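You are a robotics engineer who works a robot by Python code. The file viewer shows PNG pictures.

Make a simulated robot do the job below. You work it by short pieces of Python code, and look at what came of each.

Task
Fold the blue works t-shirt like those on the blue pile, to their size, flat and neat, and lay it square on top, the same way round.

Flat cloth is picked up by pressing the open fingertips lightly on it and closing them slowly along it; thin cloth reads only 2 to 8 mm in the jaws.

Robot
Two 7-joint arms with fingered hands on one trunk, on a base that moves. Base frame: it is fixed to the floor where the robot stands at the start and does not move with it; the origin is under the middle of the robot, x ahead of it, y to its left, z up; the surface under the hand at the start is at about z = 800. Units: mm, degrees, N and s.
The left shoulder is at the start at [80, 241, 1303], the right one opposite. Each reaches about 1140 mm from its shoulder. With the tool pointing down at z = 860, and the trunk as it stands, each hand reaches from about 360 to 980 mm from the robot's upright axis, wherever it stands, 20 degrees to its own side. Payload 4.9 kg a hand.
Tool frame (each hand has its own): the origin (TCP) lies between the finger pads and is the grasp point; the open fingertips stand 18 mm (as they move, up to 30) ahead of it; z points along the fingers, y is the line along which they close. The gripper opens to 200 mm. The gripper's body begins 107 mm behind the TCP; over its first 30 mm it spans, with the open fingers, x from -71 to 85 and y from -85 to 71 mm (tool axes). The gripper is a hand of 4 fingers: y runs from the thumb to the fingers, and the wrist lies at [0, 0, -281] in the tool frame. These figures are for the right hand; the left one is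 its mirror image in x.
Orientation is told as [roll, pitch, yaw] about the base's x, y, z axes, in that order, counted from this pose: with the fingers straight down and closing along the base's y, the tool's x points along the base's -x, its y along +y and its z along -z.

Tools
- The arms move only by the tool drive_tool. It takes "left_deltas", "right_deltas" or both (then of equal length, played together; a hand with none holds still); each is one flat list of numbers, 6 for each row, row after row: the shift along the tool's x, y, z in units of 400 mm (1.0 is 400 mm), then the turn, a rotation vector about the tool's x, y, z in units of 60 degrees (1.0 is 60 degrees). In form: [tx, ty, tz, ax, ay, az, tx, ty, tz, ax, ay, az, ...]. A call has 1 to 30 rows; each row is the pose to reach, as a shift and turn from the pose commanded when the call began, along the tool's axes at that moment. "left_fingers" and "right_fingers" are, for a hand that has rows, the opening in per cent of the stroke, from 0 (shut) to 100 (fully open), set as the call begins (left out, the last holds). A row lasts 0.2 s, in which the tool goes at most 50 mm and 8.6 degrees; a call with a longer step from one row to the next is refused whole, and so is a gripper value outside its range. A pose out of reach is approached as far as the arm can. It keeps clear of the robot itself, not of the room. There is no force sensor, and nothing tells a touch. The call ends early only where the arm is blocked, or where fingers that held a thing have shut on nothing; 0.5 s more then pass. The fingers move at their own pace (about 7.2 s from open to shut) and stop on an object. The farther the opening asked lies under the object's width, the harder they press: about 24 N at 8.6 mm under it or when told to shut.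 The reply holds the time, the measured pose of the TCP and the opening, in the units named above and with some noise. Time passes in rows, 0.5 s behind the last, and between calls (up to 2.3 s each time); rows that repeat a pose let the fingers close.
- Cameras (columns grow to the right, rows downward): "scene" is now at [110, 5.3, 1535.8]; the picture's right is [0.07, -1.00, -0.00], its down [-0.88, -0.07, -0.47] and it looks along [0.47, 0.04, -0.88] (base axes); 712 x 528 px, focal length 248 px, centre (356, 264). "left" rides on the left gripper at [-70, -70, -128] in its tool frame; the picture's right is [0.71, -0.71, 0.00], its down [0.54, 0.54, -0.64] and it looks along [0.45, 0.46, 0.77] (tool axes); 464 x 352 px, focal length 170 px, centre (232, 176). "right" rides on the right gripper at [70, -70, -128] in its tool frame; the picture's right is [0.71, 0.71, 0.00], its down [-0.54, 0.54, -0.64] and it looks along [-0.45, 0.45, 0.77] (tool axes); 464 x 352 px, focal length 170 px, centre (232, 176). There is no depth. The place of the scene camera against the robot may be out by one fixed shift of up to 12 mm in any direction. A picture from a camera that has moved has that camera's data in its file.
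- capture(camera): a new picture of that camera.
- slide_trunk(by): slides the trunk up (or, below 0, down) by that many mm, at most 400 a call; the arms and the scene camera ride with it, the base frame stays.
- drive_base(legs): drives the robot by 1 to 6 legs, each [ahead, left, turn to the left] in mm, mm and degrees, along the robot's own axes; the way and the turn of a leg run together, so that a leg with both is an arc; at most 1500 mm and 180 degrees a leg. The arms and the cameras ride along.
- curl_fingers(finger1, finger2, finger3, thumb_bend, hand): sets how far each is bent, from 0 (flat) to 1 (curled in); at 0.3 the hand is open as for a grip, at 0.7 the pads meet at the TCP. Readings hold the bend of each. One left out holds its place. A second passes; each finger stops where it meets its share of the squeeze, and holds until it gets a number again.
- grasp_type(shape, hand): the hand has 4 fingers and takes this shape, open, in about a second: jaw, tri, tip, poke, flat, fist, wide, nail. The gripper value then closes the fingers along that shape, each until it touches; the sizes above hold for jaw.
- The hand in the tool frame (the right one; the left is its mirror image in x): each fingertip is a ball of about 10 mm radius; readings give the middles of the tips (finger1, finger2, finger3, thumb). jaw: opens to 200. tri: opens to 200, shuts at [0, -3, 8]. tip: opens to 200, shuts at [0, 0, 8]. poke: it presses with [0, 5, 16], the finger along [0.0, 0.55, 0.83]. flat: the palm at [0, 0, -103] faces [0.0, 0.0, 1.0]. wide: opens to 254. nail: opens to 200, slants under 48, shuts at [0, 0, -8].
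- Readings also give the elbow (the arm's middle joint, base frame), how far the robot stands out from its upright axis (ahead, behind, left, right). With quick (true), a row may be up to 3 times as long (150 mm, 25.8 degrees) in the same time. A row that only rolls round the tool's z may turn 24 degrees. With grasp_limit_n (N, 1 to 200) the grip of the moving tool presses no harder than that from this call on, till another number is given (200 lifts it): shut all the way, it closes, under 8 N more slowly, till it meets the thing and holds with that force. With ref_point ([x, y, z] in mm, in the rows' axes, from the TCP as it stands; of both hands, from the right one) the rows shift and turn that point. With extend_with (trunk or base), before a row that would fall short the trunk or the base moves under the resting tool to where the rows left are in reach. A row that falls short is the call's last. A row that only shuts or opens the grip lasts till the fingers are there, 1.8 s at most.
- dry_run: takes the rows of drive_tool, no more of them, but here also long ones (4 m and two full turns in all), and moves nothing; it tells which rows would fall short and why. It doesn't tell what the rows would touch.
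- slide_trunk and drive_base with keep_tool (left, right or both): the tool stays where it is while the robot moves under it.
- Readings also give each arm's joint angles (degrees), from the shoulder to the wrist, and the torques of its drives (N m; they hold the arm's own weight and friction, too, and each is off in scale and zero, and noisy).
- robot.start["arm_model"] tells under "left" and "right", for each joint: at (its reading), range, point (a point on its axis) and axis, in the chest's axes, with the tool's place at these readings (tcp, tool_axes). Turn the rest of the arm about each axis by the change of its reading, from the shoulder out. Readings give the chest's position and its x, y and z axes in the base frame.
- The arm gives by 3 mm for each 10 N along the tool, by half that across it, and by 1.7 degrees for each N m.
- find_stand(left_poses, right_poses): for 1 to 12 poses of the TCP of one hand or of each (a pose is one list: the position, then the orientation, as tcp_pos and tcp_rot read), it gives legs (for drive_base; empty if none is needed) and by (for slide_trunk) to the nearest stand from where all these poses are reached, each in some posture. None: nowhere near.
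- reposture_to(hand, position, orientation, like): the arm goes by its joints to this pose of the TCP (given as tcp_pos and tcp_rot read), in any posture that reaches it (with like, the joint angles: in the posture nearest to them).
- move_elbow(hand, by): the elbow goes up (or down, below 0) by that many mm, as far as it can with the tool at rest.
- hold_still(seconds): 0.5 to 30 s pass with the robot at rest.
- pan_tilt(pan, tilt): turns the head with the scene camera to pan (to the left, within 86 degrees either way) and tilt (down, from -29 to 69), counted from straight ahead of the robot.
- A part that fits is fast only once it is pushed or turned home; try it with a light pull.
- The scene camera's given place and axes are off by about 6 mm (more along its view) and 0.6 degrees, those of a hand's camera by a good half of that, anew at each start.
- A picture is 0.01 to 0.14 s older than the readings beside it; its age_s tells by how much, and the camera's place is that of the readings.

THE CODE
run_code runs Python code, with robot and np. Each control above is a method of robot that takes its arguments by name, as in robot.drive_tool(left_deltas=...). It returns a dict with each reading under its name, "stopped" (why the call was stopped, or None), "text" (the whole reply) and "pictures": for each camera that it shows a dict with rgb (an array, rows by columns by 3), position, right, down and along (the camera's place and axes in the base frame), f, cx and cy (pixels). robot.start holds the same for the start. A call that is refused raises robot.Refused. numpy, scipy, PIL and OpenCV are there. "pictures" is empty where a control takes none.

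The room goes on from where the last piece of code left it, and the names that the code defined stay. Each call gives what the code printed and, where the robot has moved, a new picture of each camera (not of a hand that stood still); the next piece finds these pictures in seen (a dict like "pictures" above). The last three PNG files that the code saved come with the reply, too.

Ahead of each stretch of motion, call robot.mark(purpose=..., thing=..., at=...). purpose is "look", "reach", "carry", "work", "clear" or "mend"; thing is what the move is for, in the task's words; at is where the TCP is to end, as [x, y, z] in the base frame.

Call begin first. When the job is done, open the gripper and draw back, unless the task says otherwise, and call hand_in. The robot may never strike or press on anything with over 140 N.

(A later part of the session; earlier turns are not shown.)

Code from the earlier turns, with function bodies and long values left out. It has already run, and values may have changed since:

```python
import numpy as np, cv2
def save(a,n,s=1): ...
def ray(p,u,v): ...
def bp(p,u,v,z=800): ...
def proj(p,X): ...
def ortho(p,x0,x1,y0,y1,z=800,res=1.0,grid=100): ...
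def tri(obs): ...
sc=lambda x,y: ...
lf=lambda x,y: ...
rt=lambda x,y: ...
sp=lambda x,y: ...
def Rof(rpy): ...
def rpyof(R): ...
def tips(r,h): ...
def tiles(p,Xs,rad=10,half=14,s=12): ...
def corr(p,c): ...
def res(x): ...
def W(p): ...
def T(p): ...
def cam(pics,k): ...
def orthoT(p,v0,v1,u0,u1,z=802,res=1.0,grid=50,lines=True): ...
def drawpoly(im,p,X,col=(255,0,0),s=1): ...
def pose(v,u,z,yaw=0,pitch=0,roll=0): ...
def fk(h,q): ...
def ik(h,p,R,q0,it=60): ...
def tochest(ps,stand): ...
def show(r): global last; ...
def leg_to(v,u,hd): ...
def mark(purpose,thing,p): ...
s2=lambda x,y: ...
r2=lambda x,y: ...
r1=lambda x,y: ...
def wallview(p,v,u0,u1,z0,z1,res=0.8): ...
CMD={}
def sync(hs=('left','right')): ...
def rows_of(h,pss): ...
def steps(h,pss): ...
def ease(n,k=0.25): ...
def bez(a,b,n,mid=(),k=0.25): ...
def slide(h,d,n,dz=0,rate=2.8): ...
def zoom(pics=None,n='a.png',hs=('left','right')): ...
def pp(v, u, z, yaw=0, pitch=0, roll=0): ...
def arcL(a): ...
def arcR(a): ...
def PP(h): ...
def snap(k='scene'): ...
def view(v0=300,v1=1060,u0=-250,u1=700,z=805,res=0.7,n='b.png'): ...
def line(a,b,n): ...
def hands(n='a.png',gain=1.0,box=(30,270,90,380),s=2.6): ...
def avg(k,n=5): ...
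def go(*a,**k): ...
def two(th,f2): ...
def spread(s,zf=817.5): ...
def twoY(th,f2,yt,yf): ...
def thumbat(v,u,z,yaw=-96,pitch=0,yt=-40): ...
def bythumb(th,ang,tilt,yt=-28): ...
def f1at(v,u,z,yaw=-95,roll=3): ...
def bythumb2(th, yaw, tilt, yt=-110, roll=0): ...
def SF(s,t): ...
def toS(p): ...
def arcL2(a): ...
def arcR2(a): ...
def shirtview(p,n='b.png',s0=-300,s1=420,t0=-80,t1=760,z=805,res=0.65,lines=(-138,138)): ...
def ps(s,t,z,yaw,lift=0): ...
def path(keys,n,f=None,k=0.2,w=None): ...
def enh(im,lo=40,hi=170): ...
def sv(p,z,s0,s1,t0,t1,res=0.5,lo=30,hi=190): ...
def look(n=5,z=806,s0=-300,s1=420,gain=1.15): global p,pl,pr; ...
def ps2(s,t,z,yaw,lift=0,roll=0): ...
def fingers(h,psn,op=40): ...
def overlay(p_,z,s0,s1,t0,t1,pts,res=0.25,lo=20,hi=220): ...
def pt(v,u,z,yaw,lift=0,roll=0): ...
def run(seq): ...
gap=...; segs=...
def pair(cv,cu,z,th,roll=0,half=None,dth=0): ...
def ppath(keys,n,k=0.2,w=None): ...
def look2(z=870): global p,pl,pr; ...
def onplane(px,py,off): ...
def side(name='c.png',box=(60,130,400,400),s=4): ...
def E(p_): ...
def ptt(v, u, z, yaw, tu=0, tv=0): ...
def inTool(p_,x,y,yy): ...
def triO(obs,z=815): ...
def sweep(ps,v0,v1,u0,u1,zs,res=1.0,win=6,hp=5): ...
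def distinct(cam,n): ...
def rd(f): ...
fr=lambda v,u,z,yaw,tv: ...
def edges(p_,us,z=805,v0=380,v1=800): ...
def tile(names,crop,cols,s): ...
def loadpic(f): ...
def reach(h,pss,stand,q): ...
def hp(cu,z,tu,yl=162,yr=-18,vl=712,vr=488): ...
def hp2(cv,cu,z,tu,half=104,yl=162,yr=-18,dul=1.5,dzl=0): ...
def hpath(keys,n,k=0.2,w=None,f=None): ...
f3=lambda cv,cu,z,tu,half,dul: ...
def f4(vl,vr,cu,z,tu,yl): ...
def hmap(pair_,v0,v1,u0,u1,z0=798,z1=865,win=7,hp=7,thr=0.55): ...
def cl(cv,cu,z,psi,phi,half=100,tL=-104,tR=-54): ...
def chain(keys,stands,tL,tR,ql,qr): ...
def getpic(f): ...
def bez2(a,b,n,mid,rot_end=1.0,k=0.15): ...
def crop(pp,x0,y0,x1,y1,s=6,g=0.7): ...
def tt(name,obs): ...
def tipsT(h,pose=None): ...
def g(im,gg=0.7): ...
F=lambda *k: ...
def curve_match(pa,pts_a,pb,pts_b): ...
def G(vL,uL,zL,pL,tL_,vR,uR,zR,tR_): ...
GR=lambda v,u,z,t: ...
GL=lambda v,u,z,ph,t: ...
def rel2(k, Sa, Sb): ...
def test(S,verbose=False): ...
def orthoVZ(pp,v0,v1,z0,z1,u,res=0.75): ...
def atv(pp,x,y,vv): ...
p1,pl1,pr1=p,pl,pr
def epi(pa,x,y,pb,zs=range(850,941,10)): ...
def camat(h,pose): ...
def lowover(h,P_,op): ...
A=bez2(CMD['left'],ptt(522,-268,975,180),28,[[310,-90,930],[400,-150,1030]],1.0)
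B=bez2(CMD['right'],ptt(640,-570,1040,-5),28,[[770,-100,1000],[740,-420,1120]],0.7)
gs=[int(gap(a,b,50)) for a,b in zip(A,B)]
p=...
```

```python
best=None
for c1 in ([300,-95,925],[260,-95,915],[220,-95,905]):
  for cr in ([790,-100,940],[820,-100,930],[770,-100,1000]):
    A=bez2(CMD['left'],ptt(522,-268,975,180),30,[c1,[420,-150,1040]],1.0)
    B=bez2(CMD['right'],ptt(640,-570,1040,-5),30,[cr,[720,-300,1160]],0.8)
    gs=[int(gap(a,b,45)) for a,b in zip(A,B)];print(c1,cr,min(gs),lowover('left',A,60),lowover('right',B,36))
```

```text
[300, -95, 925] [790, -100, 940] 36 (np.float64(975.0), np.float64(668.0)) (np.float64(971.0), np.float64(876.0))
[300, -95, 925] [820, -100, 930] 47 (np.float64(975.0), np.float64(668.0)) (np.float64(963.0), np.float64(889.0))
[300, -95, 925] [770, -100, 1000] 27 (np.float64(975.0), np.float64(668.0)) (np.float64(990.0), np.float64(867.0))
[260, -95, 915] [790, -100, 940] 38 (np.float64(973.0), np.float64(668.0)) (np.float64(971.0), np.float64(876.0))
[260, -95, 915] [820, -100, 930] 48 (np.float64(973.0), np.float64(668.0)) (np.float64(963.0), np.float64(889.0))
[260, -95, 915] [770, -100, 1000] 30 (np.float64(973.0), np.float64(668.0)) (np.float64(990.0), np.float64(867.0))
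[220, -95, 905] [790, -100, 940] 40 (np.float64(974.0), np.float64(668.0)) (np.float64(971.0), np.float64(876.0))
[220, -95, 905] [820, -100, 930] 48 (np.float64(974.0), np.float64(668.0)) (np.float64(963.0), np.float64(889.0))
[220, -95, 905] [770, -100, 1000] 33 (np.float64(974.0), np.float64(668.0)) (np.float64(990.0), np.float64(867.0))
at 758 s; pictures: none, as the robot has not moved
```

```python
A=bez2(CMD['left'],ptt(522,-268,975,180),30,[[300,-95,925],[420,-150,1040]],1.0)
B=bez2(CMD['right'],ptt(640,-570,1040,-5),30,[[820,-100,930],[720,-300,1160]],0.8)
txt=robot.dry_run(left_deltas=rows_of('left',A),right_deltas=rows_of('right',B))['text'];print(txt[:200],steps('left',A),steps('right',B))
if txt.startswith('every'):
    mark('mend','blue works t-shirt',[522,-268,983])
    r=go(A,B,lf=55)
    pl=avg('left');pr=avg('right');p=avg('scene')
    save(g(pl['rgb']),'a.png',2.5);save(g(pr['rgb']),'b.png',2)
```

```text
every row is in reach
left fingertips at the last pose, as now bent (base frame): [[247.0, -390.0, 995.0], [372.0, -472.0, 975.0], [517.0, -501.0, 996.0], [393.0, -420.0, 974.0]]
right fingertips at t (np.float64(12.3), np.float64(2.0)) (np.float64(21.8), np.float64(2.5))
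t 765.5 stopped None base [  26. -273.] 16.8 chest z 1419.9
  left [ 522.1 -267.8  982.9] [ 1.000e-01 -2.000e-01  1.798e+02] w 56.2 q [10, 77, -100, 110, 74, -85, -5]
  right [ 640.9 -568.9 1048.2] [ 0.   0.  -5.2] w 35.8 q [82, 100, -109, 124, 87, -69, -28]
   left err [ 0.1  0.2 -0.1] tips [0.1, 37.0, 7.7] [-0.7, -36.6, 8.1] tau [-0.77, 28.09, 16.85, 7.1, -0.02, -0.31, -0.47]
   right err [0.9 1.1 0.2] tips [-0.3, 28.1, 8.6] [0.5, -27.1, 7.6] tau [0.31, 24.62, 15.05, -1.55, -0.07, 0.06, 0.05]
at 766 s; pictures: scene, right, left, a.png, b.png
```

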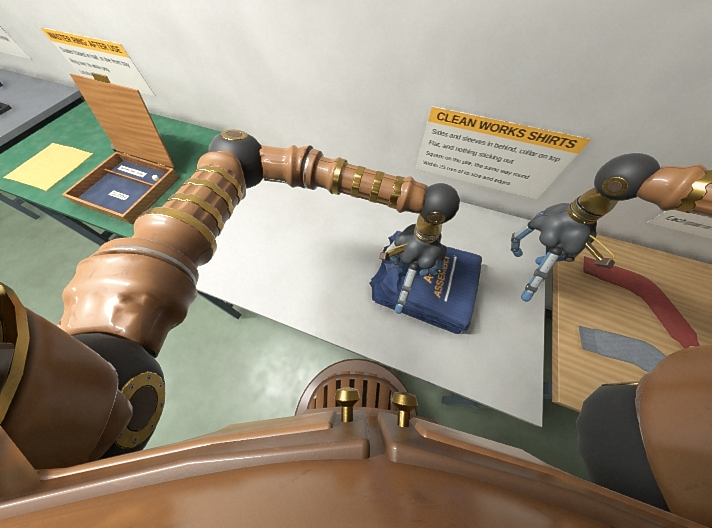

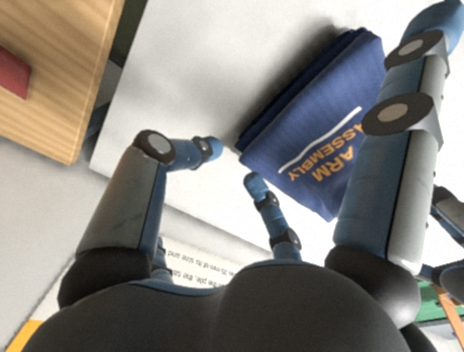

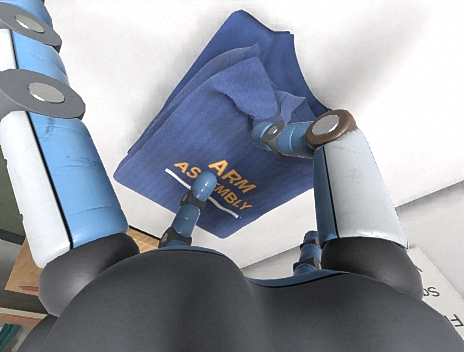

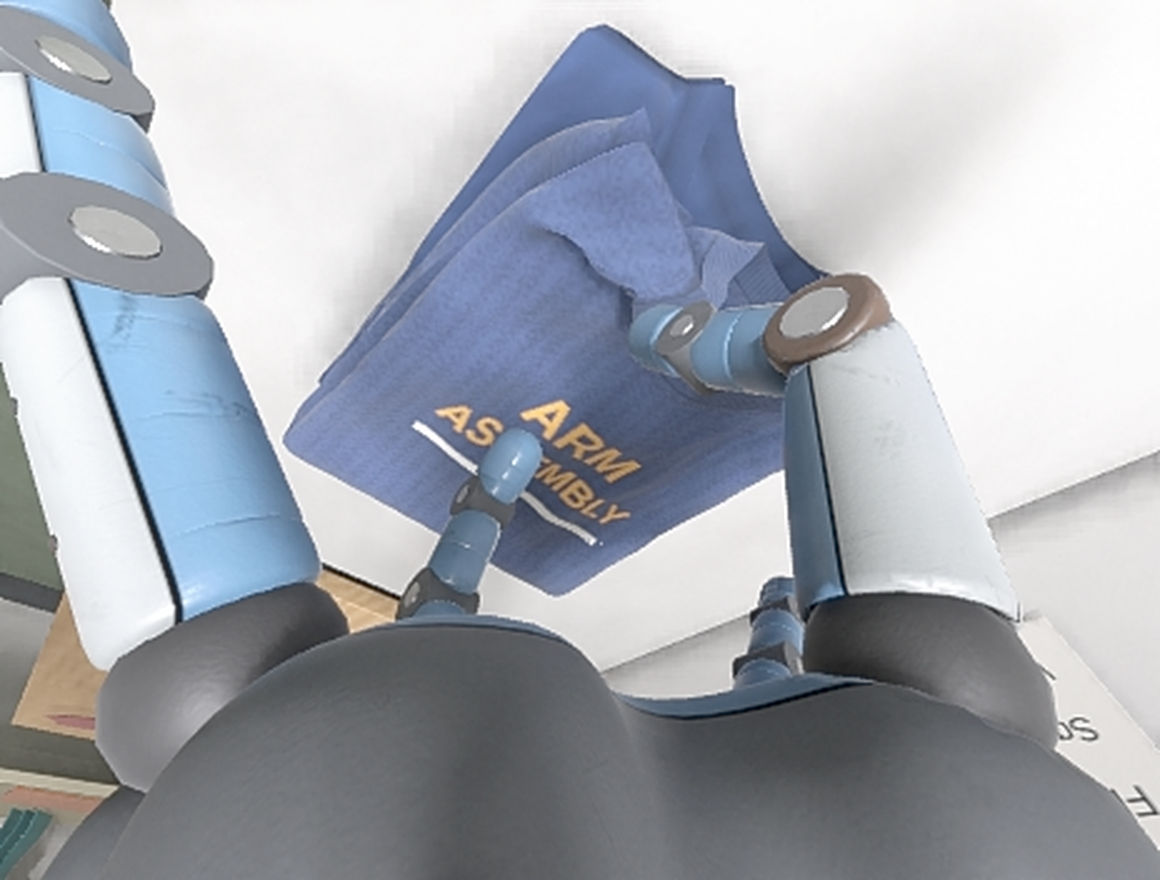

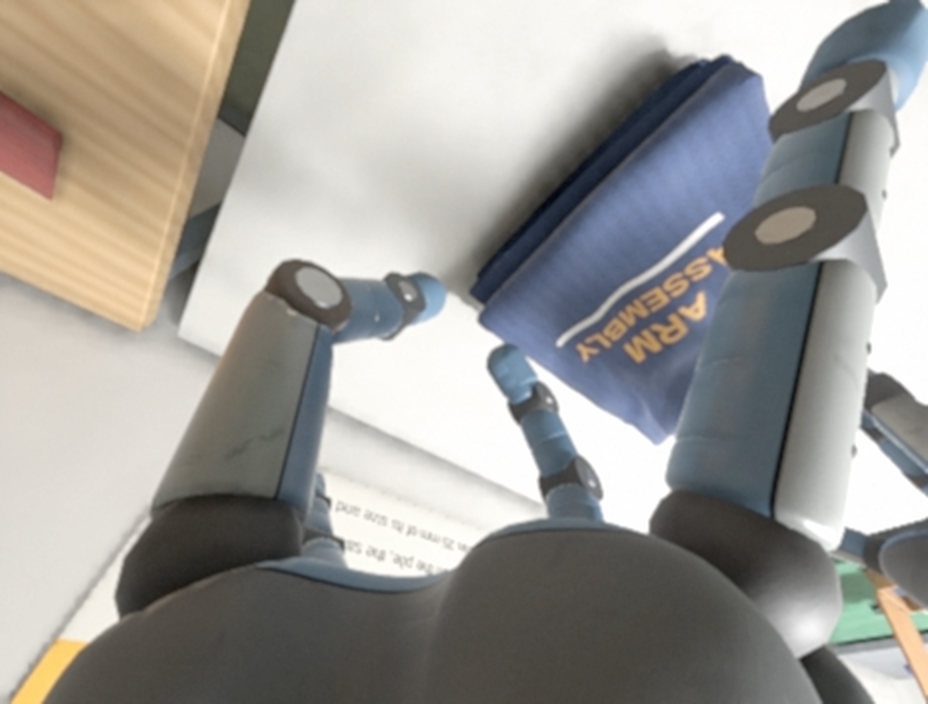

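```python
pl=avg('left',10);pl2=pl
c=crop(pl,170,20,320,150,7,0.8);
def st(c):
    a=c.astype(float);lo,hi=np.percentile(a[...,2],[2,80]);return np.clip((a-lo*0.6)/(hi*1.05-lo*0.6)*255,0,255).astype(np.uint8)
save(st(c),'a.png')
save(np.hstack([st(orthoT(q,420,640,-330,-140,890,0.33,grid=20)) for q in (p1,pl)]),'b.png')
hmap([p1,pl],430,620,-340,-150,z0=835,z1=925)
```

```text
-160 -170 -180 -190 -200 -210 -220 -230 -240 -250 -260 -270 -280 -290 -300 -310 -320 -330
610  47  47  35   .   .   .   .   . 106   .   .   .   .  84  91  89  89  88
600  35  41  45   .   .   .   .   .   .   .   .   .   .   .  91  89  88  87
590  43  47  58  54   .   .   .   .   .   .   .   .   .   .  91  89  87  87
580  50  55  65  64  65   .   .   .   .   .   .   .   .   .  91  89  88  87
570  59  64  65  67  78   .   .   .   .   .   .   .   .   .  82  81  81  80
560  69  69  70  76  87  88   .   .   .   .   .   .   .  76  82  82  81  81
550  79  79  78  83  88  92  88   .   .   .   .   .   .   .  78  83  83  83
540  87  87  87  90  90  92  94 101 105 104  82  77   .  75  76  77  88  89
530 102 101 101  96  90  92 100 107 106  91  86  83   .  79  79  78  99  96
520 114 114 114 118  90  96 106  98  96  94  92  88  83  82  81  80  83  84
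510 124 124 124  81  90 100 107  99  98  96  93  89  87  84  83  82  86  87
500   .   . 124  86  90 102 103  97  94  92  91  90  89  85  84  84  86  88
490   .   .   .  92  96  99 100  96  93  91  91  91  89  88  87  86  88  88
480   .   .   .   .  93  96  95  96  94  93  93  92  90  89  88  88  89  89
470   .   .  35   .   .   .   .  94  95  95  95  93  91  89  88  88  88   .
460   .   .   .   .   .   .  63   .   .   .   .   .   .   .   .   .  84  83
450   .   .   .   .   .   .   .   .   .   . 116   .   .   .   .   .   .  87
440   .   .   .   .   .   .   .   . 118 118 116 114   .   .   .   .   .   .
at 766 s; pictures: a.png, b.png
```

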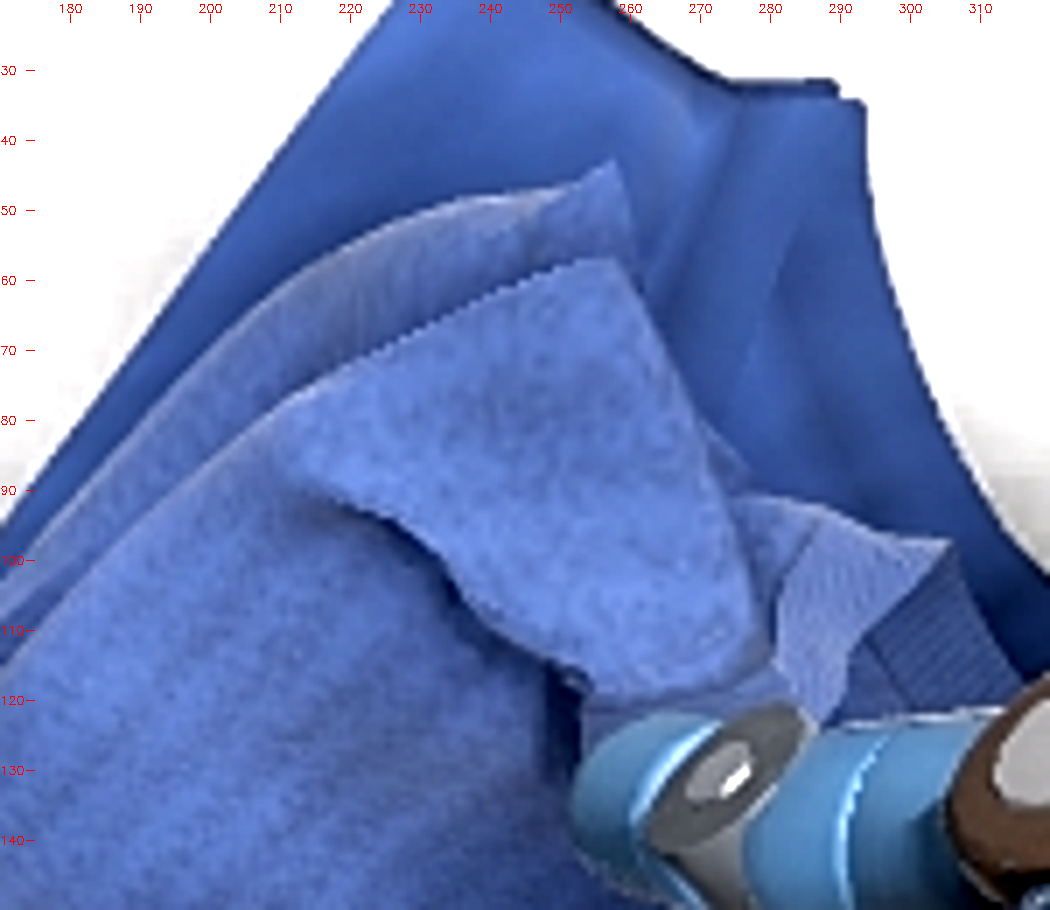

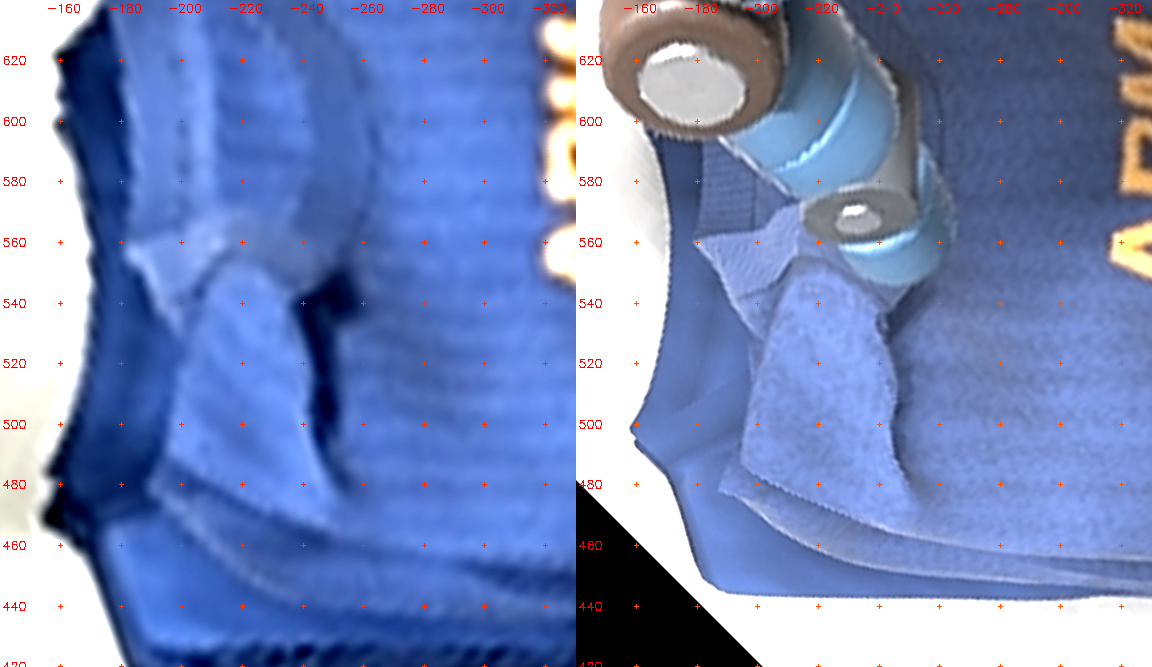

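```python
tt('collar tip',[(p1,386,264),(pl2,305.5,97.5)])
tt('shoulder corner',[(p1,384,281.5),(pl2,257.5,57)])
tt('hem corner',[(p1,381,284),(pl2,257.5,43),(pl1,222,141)])
tt('pleat top',[(p1,396,268),(pl2,276,116)])
tt('pleat top',[(pl1,251,168),(pl2,276,116)])
tt('seam/rib',[(p1,388.5,272),(pl2,284,91.5)])
tt('pile tip',[(p1,373,283),(pl2,293.5,35),(pl1,262,106)])
for nm,(x,y) in dict(tip=(305.5,97.5),seam=(284,91.5),rib_in=(292,111),ribb=(281,112),ear=(276,116),corner=(257.5,57),backrib=(314,115)).items():
    print(nm,[(z,)+tuple(T(bp(pl2,x,y,z))[:2].round().astype(int).tolist())+tuple(proj(pl1,bp(pl2,x,y,z)).round().astype(int).tolist())+tuple(proj(p1,bp(pl2,x,y,z)).round(1).tolist()) for z in (875,885,895,905,915)])
```

```text
collar tip [ 569. -179.  871.] [array([-0.3, -0.3]), array([-1.1,  0.4])]
shoulder corner [ 486. -195.  902.] [array([-0.2, -0. ]), array([-0.4,  0.5])]
hem corner [ 479. -188.  892.] [array([-0.2, -0.3]), array([-0. ,  1.4]), array([-1. , -0.7])]
pleat top [ 553. -218.  893.] [array([-0.2,  0.1]), array([-0. ,  0.5])]
pleat top [ 546. -216.  911.] [array([-0.5, -0.4]), array([0.8, 0.5])]
seam/rib [ 551. -195.  851.] [array([-0.6, -0.1]), array([-1.1,  1.3])]
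pile tip [ 505. -152.  836.] [array([-0.5, -2.6]), array([-5.2,  0.7]), array([-2.1, -2.8])]
tip [(875, 567, -178, 280, 150, 385.5, 263.4), (885, 563, -179, 275, 156, 385.6, 263.3), (895, 558, -179, 270, 161, 385.7, 263.1), (905, 553, -180, 265, 166, 385.8, 263.0), (915, 548, -181, 260, 171, 386.0, 262.8)]
seam [(875, 542, -193, 261, 145, 387.5, 270.9), (885, 538, -194, 257, 151, 387.5, 270.5), (895, 534, -194, 253, 156, 387.6, 270.1), (905, 531, -194, 248, 161, 387.7, 269.7), (915, 527, -194, 244, 166, 387.7, 269.3)]
rib_in [(875, 570, -200, 274, 152, 391.6, 264.7), (885, 565, -200, 270, 157, 391.5, 264.6), (895, 560, -200, 265, 162, 391.4, 264.4), (905, 555, -200, 261, 166, 391.4, 264.2), (915, 551, -200, 256, 171, 391.3, 264.0)]
ribb [(875, 561, -211, 266, 151, 393.9, 268.0), (885, 556, -211, 262, 155, 393.7, 267.7), (895, 552, -210, 258, 160, 393.6, 267.4), (905, 547, -210, 254, 165, 393.4, 267.1), (915, 543, -209, 250, 170, 393.3, 266.8)]
ear [(875, 560, -219, 264, 151, 396.0, 268.8), (885, 556, -218, 260, 156, 395.8, 268.4), (895, 551, -218, 256, 160, 395.6, 268.1), (905, 547, -217, 252, 165, 395.4, 267.8), (915, 542, -216, 248, 169, 395.2, 267.4)]
corner [(875, 490, -194, 230, 133, 383.1, 283.6), (885, 488, -194, 227, 139, 383.3, 282.8), (895, 487, -195, 224, 145, 383.5, 282.0), (905, 485, -195, 221, 151, 383.7, 281.2), (915, 484, -195, 218, 157, 383.9, 280.3)]
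backrib [(875, 597, -181, 294, 157, 388.8, 257.2), (885, 591, -182, 289, 162, 388.8, 257.2), (895, 584, -183, 283, 166, 388.8, 257.2), (905, 578, -183, 278, 171, 388.8, 257.3), (915, 572, -184, 272, 176, 388.9, 257.3)]
at 766 s; pictures: none, as the robot has not moved
```

```python
A=bez2(CMD['left'],ptt(556,-178,948,90,tu=-15),16,[[545,-215,990]],1.0)
print(steps('left',A),lowover('left',A,50),gap(A[-1],CMD['right']))
mark('mend','blue works t-shirt',[556,-186,905])
r=go(A,None,lf=44)
pl=avg('left',8);pl3=pl
save(g(pl['rgb']),'a.png',2.5);print(T(pl['position']).round())
```

```text
(np.float64(7.5), np.float64(6.5)) (np.float64(948.0), np.float64(670.0)) 235.0
t 769.0 stopped None base [  26. -273.] 16.8 chest z 1419.0
  left [ 557.1 -176.   955.7] [ 0.1 15.3 90. ] w 43.3 q [27, 81, -108, 111, 80, -62, -112]
  right [ 640.9 -569.2 1048. ] [ 0.   0.1 -5.2] w 35.8 q [83, 100, -109, 124, 87, -69, -28]
   left err [ 1.1 -0.1 -0. ] tips [-0.8, 31.8, 7.9] [0.0, -31.9, 7.8] tau [-0.98, 27.45, 16.92, 6.72, 0.06, 0.35, -0.33]
   right err [0.9 0.8 0. ] tips [-0.3, 28.1, 8.6] [0.5, -27.1, 7.6] tau [0.69, 25.83, 14.8, -1.33, 0.04, 0.02, 0.05]
[ 626.  -77. 1061.]
at 769 s; pictures: scene, left, a.png
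```

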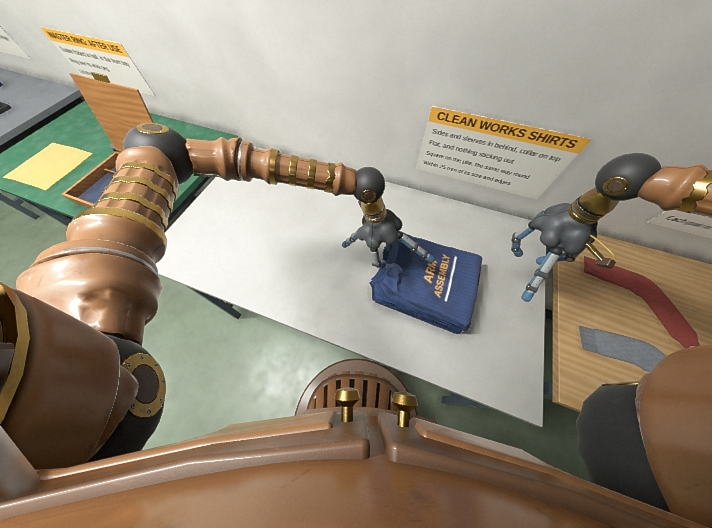

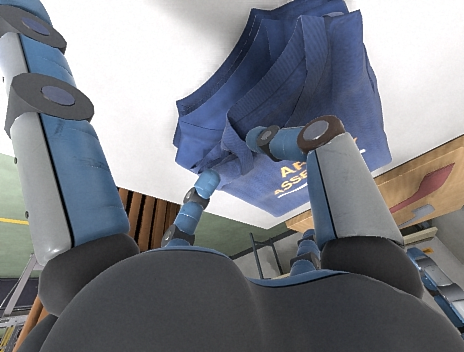

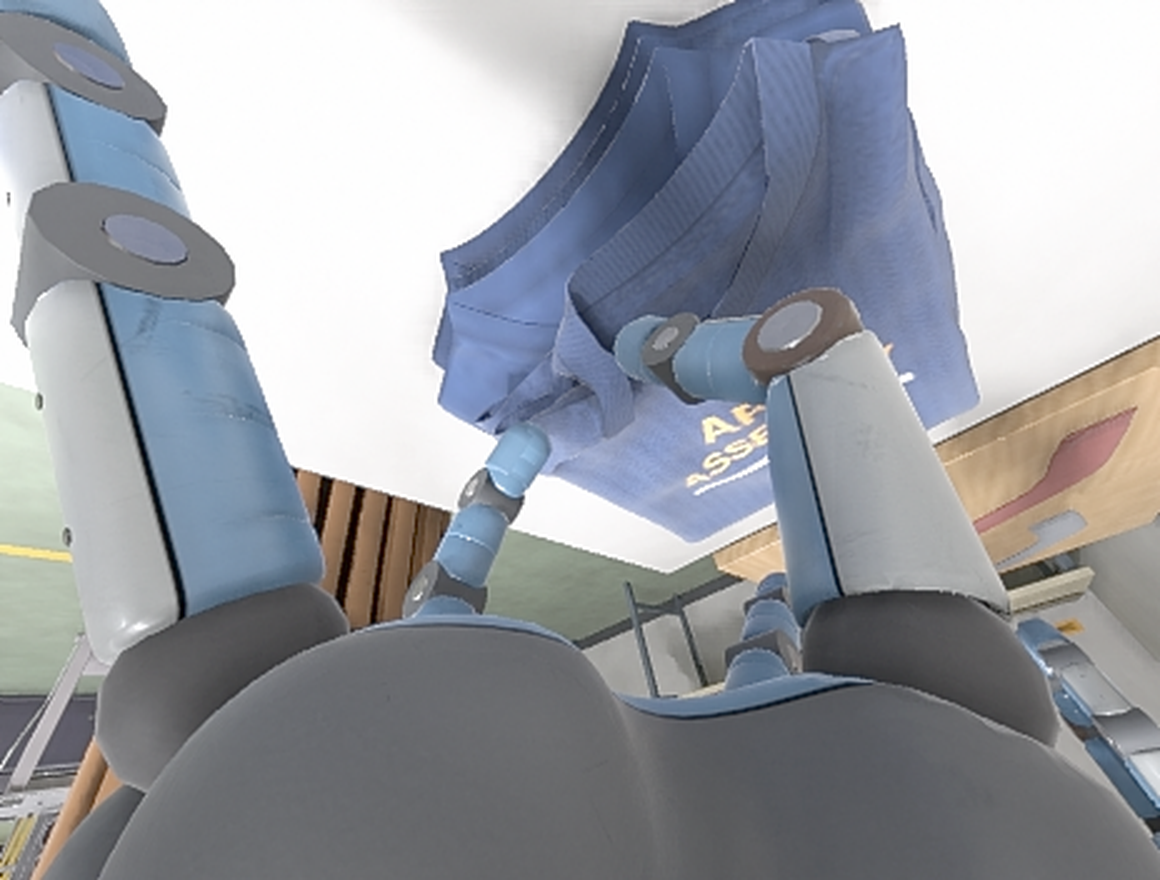

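```python
save(st(crop(pl3,170,70,300,200,8,0.8)),'a.png')
tt('collar tip',[(pl2,305.5,97.5),(pl3,227,116)])
tt('seam/rib',[(pl2,284,91.5),(pl3,221,145)])
tt('far tip',[(p1,389,238),(pl3,301,15)])
tt('far shoulder',[(p1,399,231),(pl3,360,10)])
tt('pile near tip',[(pl2,293.5,35),(pl3,179,117)])
hmap([pl2,pl3],470,620,-290,-140,z0=835,z1=925)
```

```text
collar tip [ 566. -178.  878.] [array([-0.1,  0.3]), array([-0.3, -0. ])]
seam/rib [ 536. -194.  891.] [array([-0.1,  0.4]), array([-0.3, -0. ])]
far tip [ 673. -158.  883.] [array([ 0.2, -0.2]), array([-1.2,  0.1])]
far shoulder [ 706. -185.  897.] [array([ 0.1, -0.1]), array([-0.6,  0.2])]
pile near tip [ 509. -149.  839.] [array([-0.2,  0.6]), array([-0.4, -0. ])]
    -150 -160 -170 -180 -190 -200 -210 -220 -230 -240 -250 -260 -270 -280
610   . 101   .   .   .   .   .   .   .   .   .   .   .   .
600   .   .   .   .   .   .   .   .   .   .   .   .   .   .
590   .   .   .  69   .   .   .   .   .   .   .   .   .   .
580   .   .   .   .   .   .   .   .   .   .   .   .   .   .
570   .   .   .   .   .   .   .   .   .   .   .   .   .   .
560   .   .   .   .   .   .   .   .   .   .   .   .   .   .
550   .   .   .   .   .   .   .   .   .   .   .   .   .   .
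540   .   .   .   .  87   .   .   .   .   .   .   .   .   .
530   .   .   .   .   .   .   .   .   .   .   .   .   .   .
520   .   .   .   .  80  80   .   .   .   .   .   .   . 112
510   .   .   .   .   .   .   .   .   .   .   .   .   .   .
500  44   .   .   .   .   .   .   .   .   .   .   .   .   .
490   .   .   .   .   .   .   .   .   .   .   .   .   .   .
480   .   .   .   .   .   .   .   .   .   .   .   .   .   .
at 769 s; pictures: a.png
```

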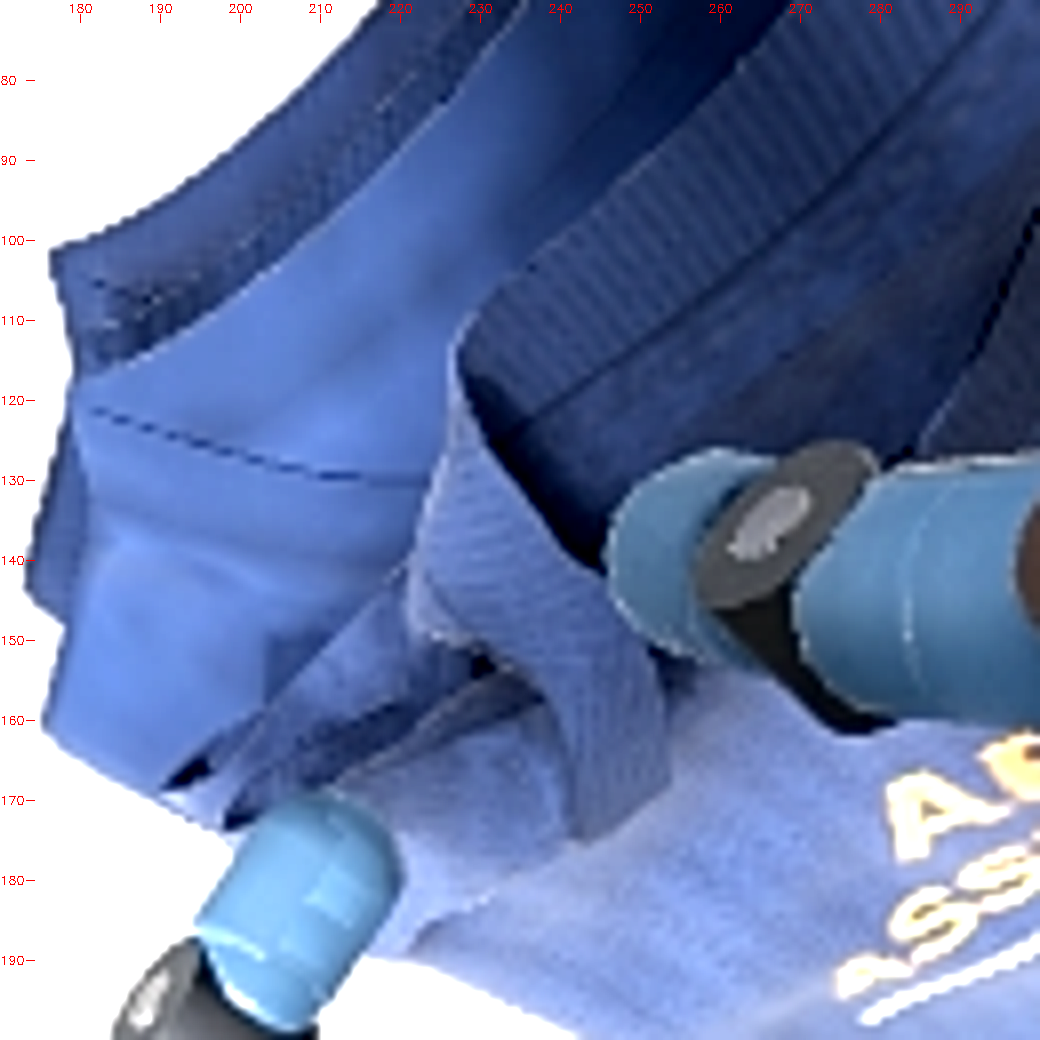

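```python
def curve_match(pa,pts_a,pb,pts_b,z0=840,z1=930):
    B_=np.concatenate([np.linspace(a,b,20) for a,b in zip(pts_b,pts_b[1:])])
    for (x,y) in pts_a:
        best=min(((np.linalg.norm(B_-proj(pb,bp(pa,x,y,z)),axis=1).min(),z) for z in np.arange(z0,z1,0.5)))
        print((x,y),T(bp(pa,x,y,best[1])).round(),round(best[0],1))
print('front rib free edge');curve_match(pl2,[(301,102),(296,107),(292,112),(290,119)],pl3,[(227,116),(231,125),(237,133),(245,142),(251,150),(253.5,168)])
print('seam');curve_match(pl2,[(298,97),(292,94.5),(286,92),(278,91)],pl3,[(227,116),(225,126),(222,135),(221,145),(224,149),(230,152)])
print('back rib edge');curve_match(pl2,[(308,104),(311,110),(315,116)],pl3,[(227,116),(229,109),(240,99),(255,85),(266,71)])
print('flap edge');curve_match(pl3,[(219,142),(210,150),(201,160)],pl2,[(257.5,43),(261,60),(266,72),(272,81),(277,89)])
```

```text
front rib free edge
(301, 102) [ 564. -185.  884.] 0.2
(296, 107) [ 563. -193.  888.] 0.2
(292, 112) [ 562. -200.  894.] 0.2
(290, 119) [ 564. -207.  902.] 0.1
seam
(298, 97) [ 561. -184.  872.] 0.1
(292, 94.5) [ 550. -188.  880.] 0.1
(286, 92) [ 542. -192.  880.] 0.4
(278, 91) [ 537. -198.  870.] 0.4
back rib edge
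(308, 104) [ 580. -179.  869.] 0.3
(311, 110) [ 591. -180.  869.] 0.2
(315, 116) [ 602. -180.  870.] 0.3
flap edge
(219, 142) [ 531. -198.  878.] 0.1
(210, 150) [ 513. -197.  879.] 0.2
(201, 160) [ 496. -194.  886.] 0.2
at 769 s; pictures: none, as the robot has not moved
```

```python
P1=ptt(551,-188,886,90,tu=-15)
A=bez(CMD['left'],P1,9,[[551,-184,925]])+[P1]*8
r=go(A[:9],None,lf=34)
r=go([P1]*8,None,lf=0)
pl=avg('left',5);save(st(crop(pl,150,70,330,230,6,0.8)),'a.png')
```

```text
t 771.1 stopped None base [  26. -273.] 16.8 chest z 1418.7
  left [ 551.9 -186.2  892.9] [-0.1 15.  90. ] w 32.8 q [26, 77, -113, 107, 75, -59, -112]
  right [ 640.9 -569.1 1048.1] [ 0.   0.  -5.2] w 35.8 q [83, 100, -109, 124, 87, -69, -28]
   left err [ 0.9 -0.3 -0.8] tips [0.8, 26.5, 7.6] [0.5, -27.8, 8.6] tau [-1.22, 27.41, 17.16, 7.99, 0.02, 0.39, -0.32]
   right err [0.9 0.9 0.1] tips [-0.3, 28.1, 8.6] [0.5, -27.1, 7.6] tau [0.76, 24.85, 14.79, -1.67, 0.06, 0.11, -0.09]
t 774.3 stopped None base [  26. -273.] 16.8 chest z 1418.7
  left [ 551.8 -186.   893.2] [-0.1 15.  90. ] w 0.0 q [26, 77, -113, 107, 75, -59, -112]
  right [ 640.8 -569.1 1048.1] [ 0.   0.1 -5.2] w 35.8 q [83, 100, -109, 124, 87, -69, -28]
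   left err [ 0.8 -0.1 -0.5] tips [-0.4, 8.5, 13.4] [0.7, -6.8, 11.9] tau [-0.79, 27.33, 16.2, 7.47, 0.04, 0.15, -0.45]
   right err [0.8 0.9 0.1] tips [-0.3, 28.1, 8.6] [0.5, -27.1, 7.6] tau [-0.15, 24.76, 14.09, -1.93, -0.03, 0.09, 0.0]
at 774 s; pictures: scene, left, a.png
```

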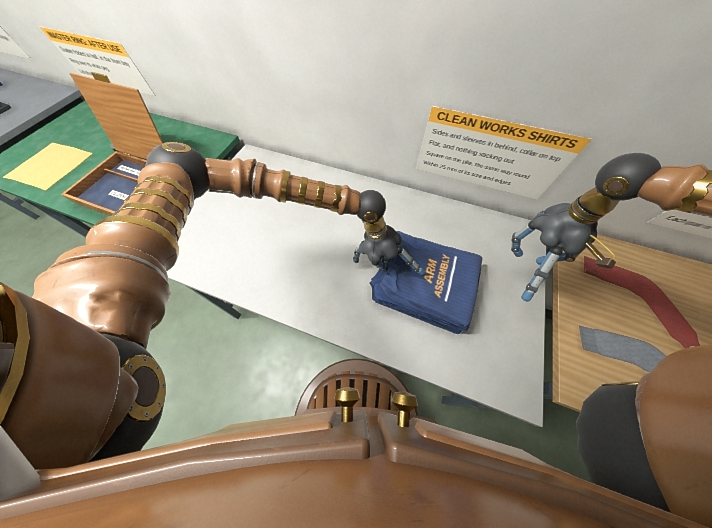

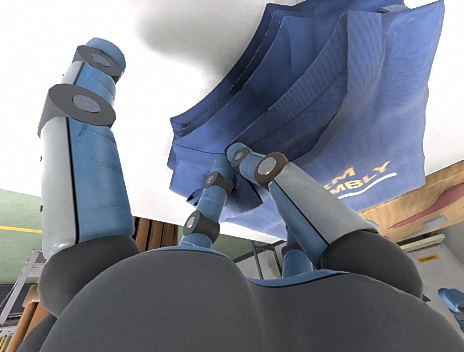

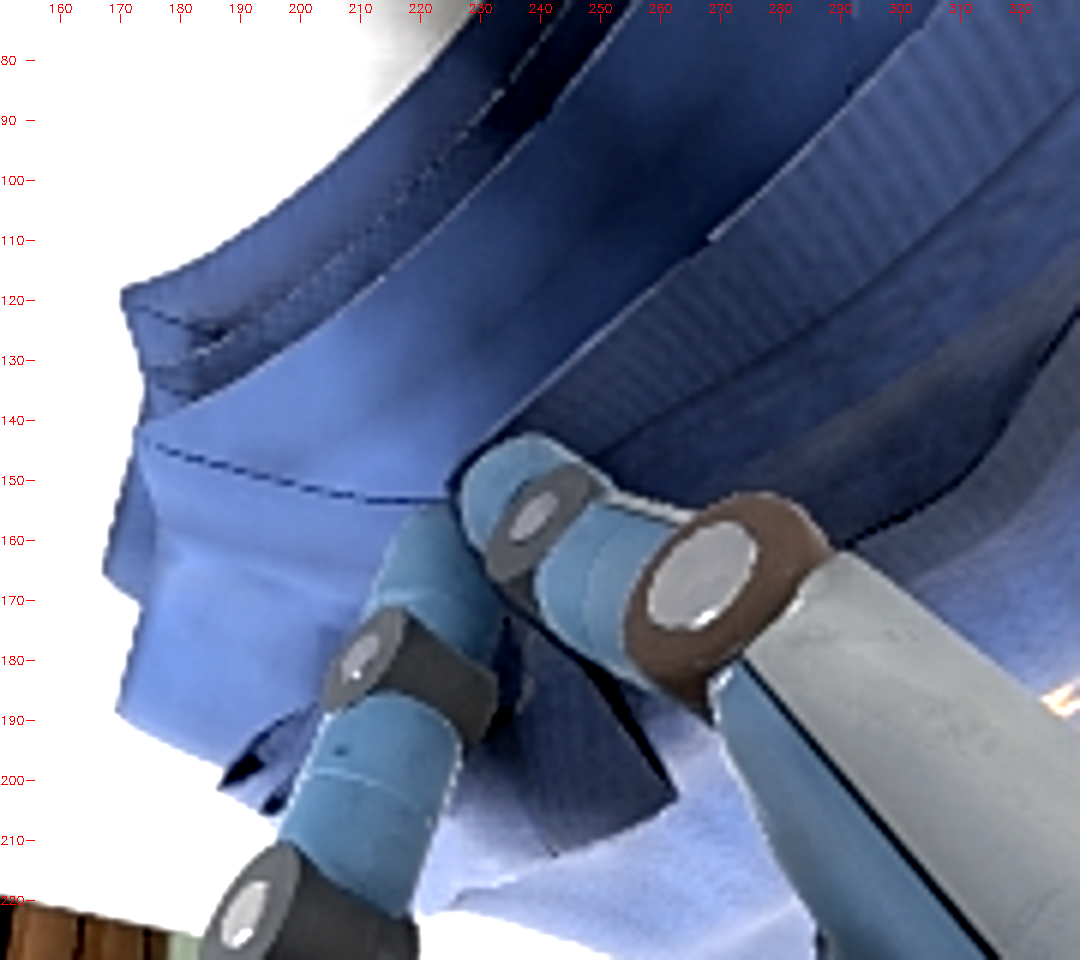

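```python
P2=ptt(520,-157,886,90,tu=-15)
mark('mend','blue works t-shirt',[520,-155,894])
r=go(bez(CMD['left'],P2,10,[[540,-166,890]]),None)
pl=avg('left',5);p=avg('scene');save(st(crop(pl,130,0,460,260,3,0.8)),'a.png');save(crop(p,340,210,510,350,6,0.6),'b.png')
```

```text
t 776.8 stopped None base [  26. -273.] 16.8 chest z 1418.7
  left [ 520.2 -154.9  893.2] [-0.2 15.1 90. ] w 0.0 q [31, 77, -115, 113, 73, -59, -111]
  right [ 640.9 -569.2 1048. ] [ 0.   0.1 -5.2] w 35.8 q [83, 100, -109, 124, 87, -69, -28]
   left err [ 0.2  0.1 -0.5] tips [-0.4, 8.5, 13.4] [0.7, -6.8, 11.9] tau [-1.55, 26.82, 15.93, 7.93, 0.19, 0.0, -0.41]
   right err [0.9 0.8 0. ] tips [-0.3, 28.1, 8.6] [0.5, -27.1, 7.6] tau [0.64, 25.39, 13.97, -1.13, -0.08, 0.09, 0.05]
at 777 s; pictures: scene, left, a.png, b.png
```

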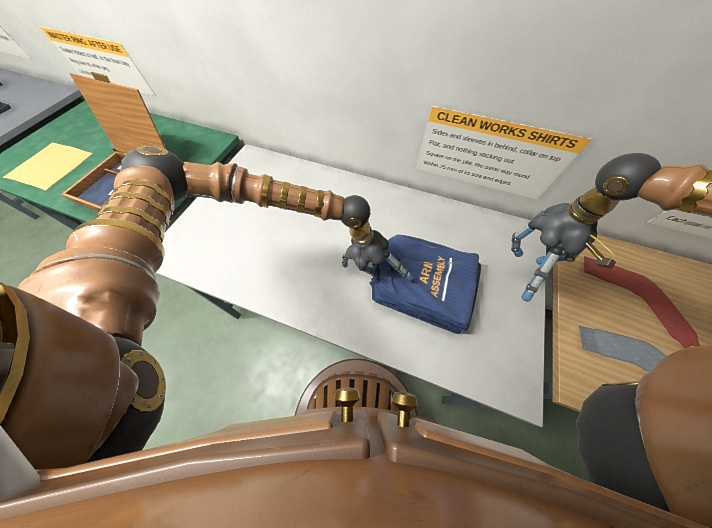

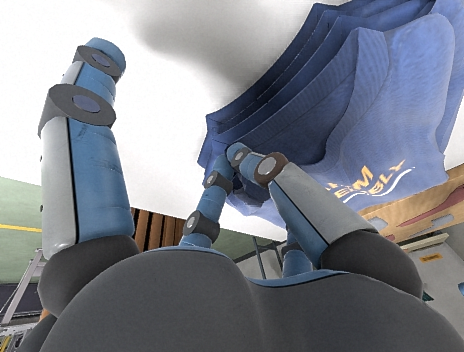

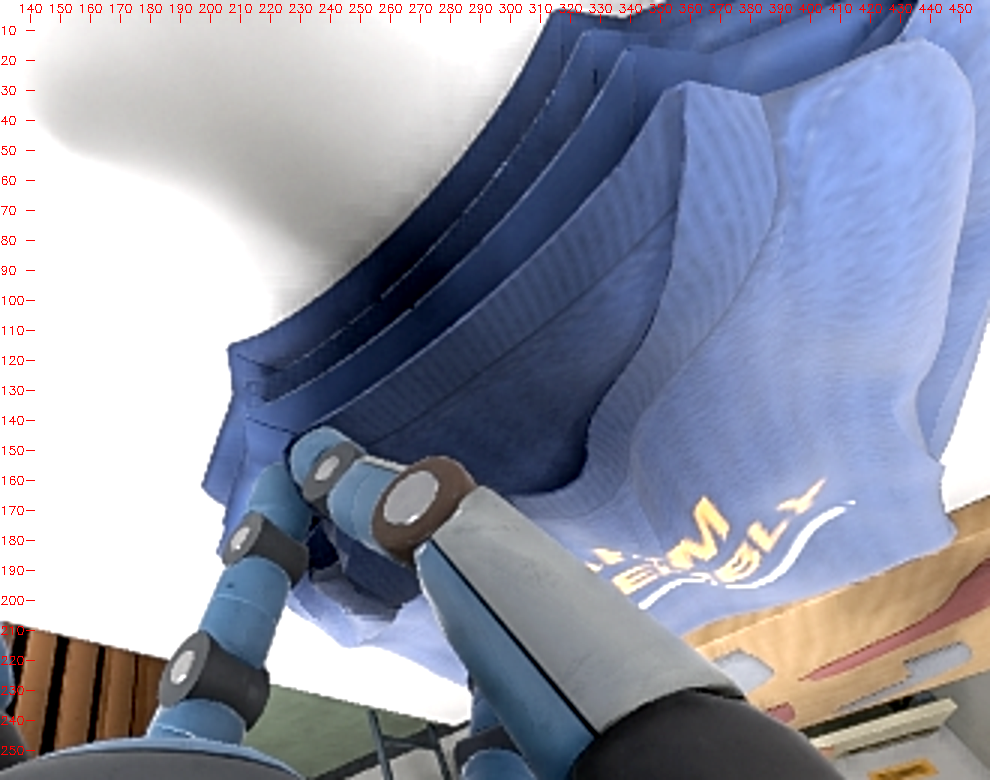

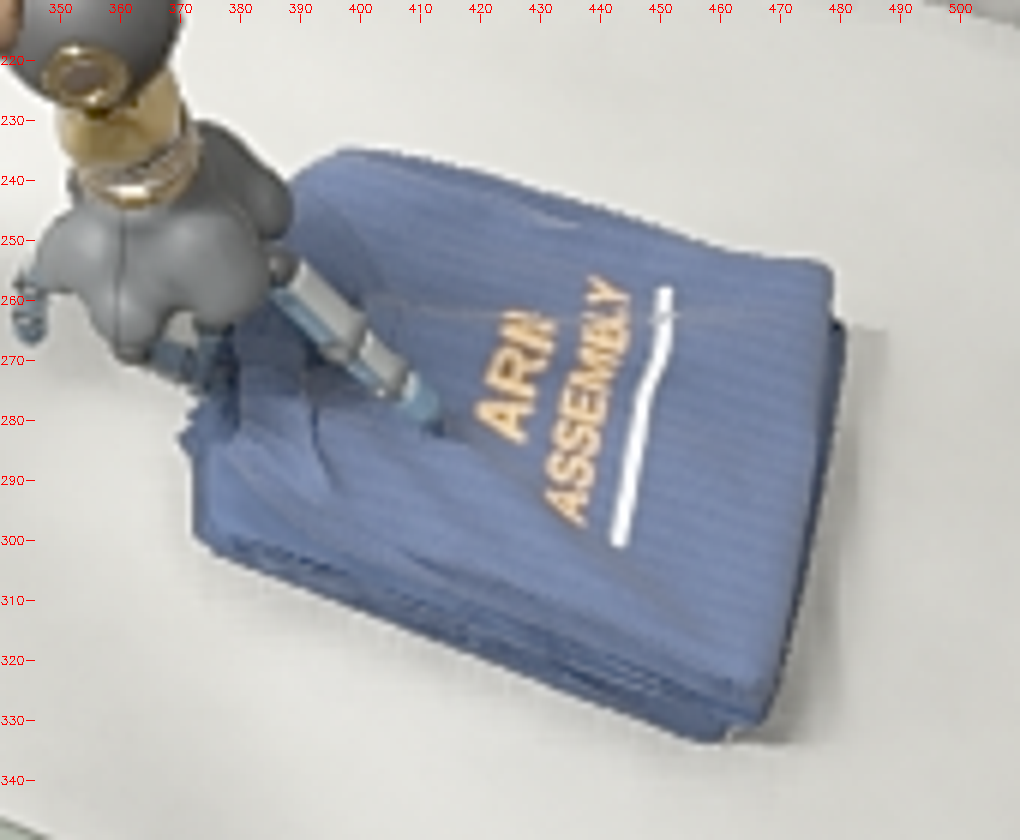

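```python
p=avg('scene',10);pr=avg('right',5);pl=avg('left',8)
save(np.hstack([st(orthoT(q,410,750,-540,-120,882,0.7,grid=50)) for q in (p1,p)]),'a.png')
save(st(crop(pl,190,120,310,240,8,0.7)),'b.png');save(st(crop(p,365,250,435,325,12,0.7)),'c.png')
print(tipsT('left').round())
```

```text
[[ 520.  -47.  857.]
 [ 512. -158.  881.]
 [ 520. -275.  922.]
 [ 527. -159.  882.]]
at 777 s; pictures: a.png, b.png, c.png
```

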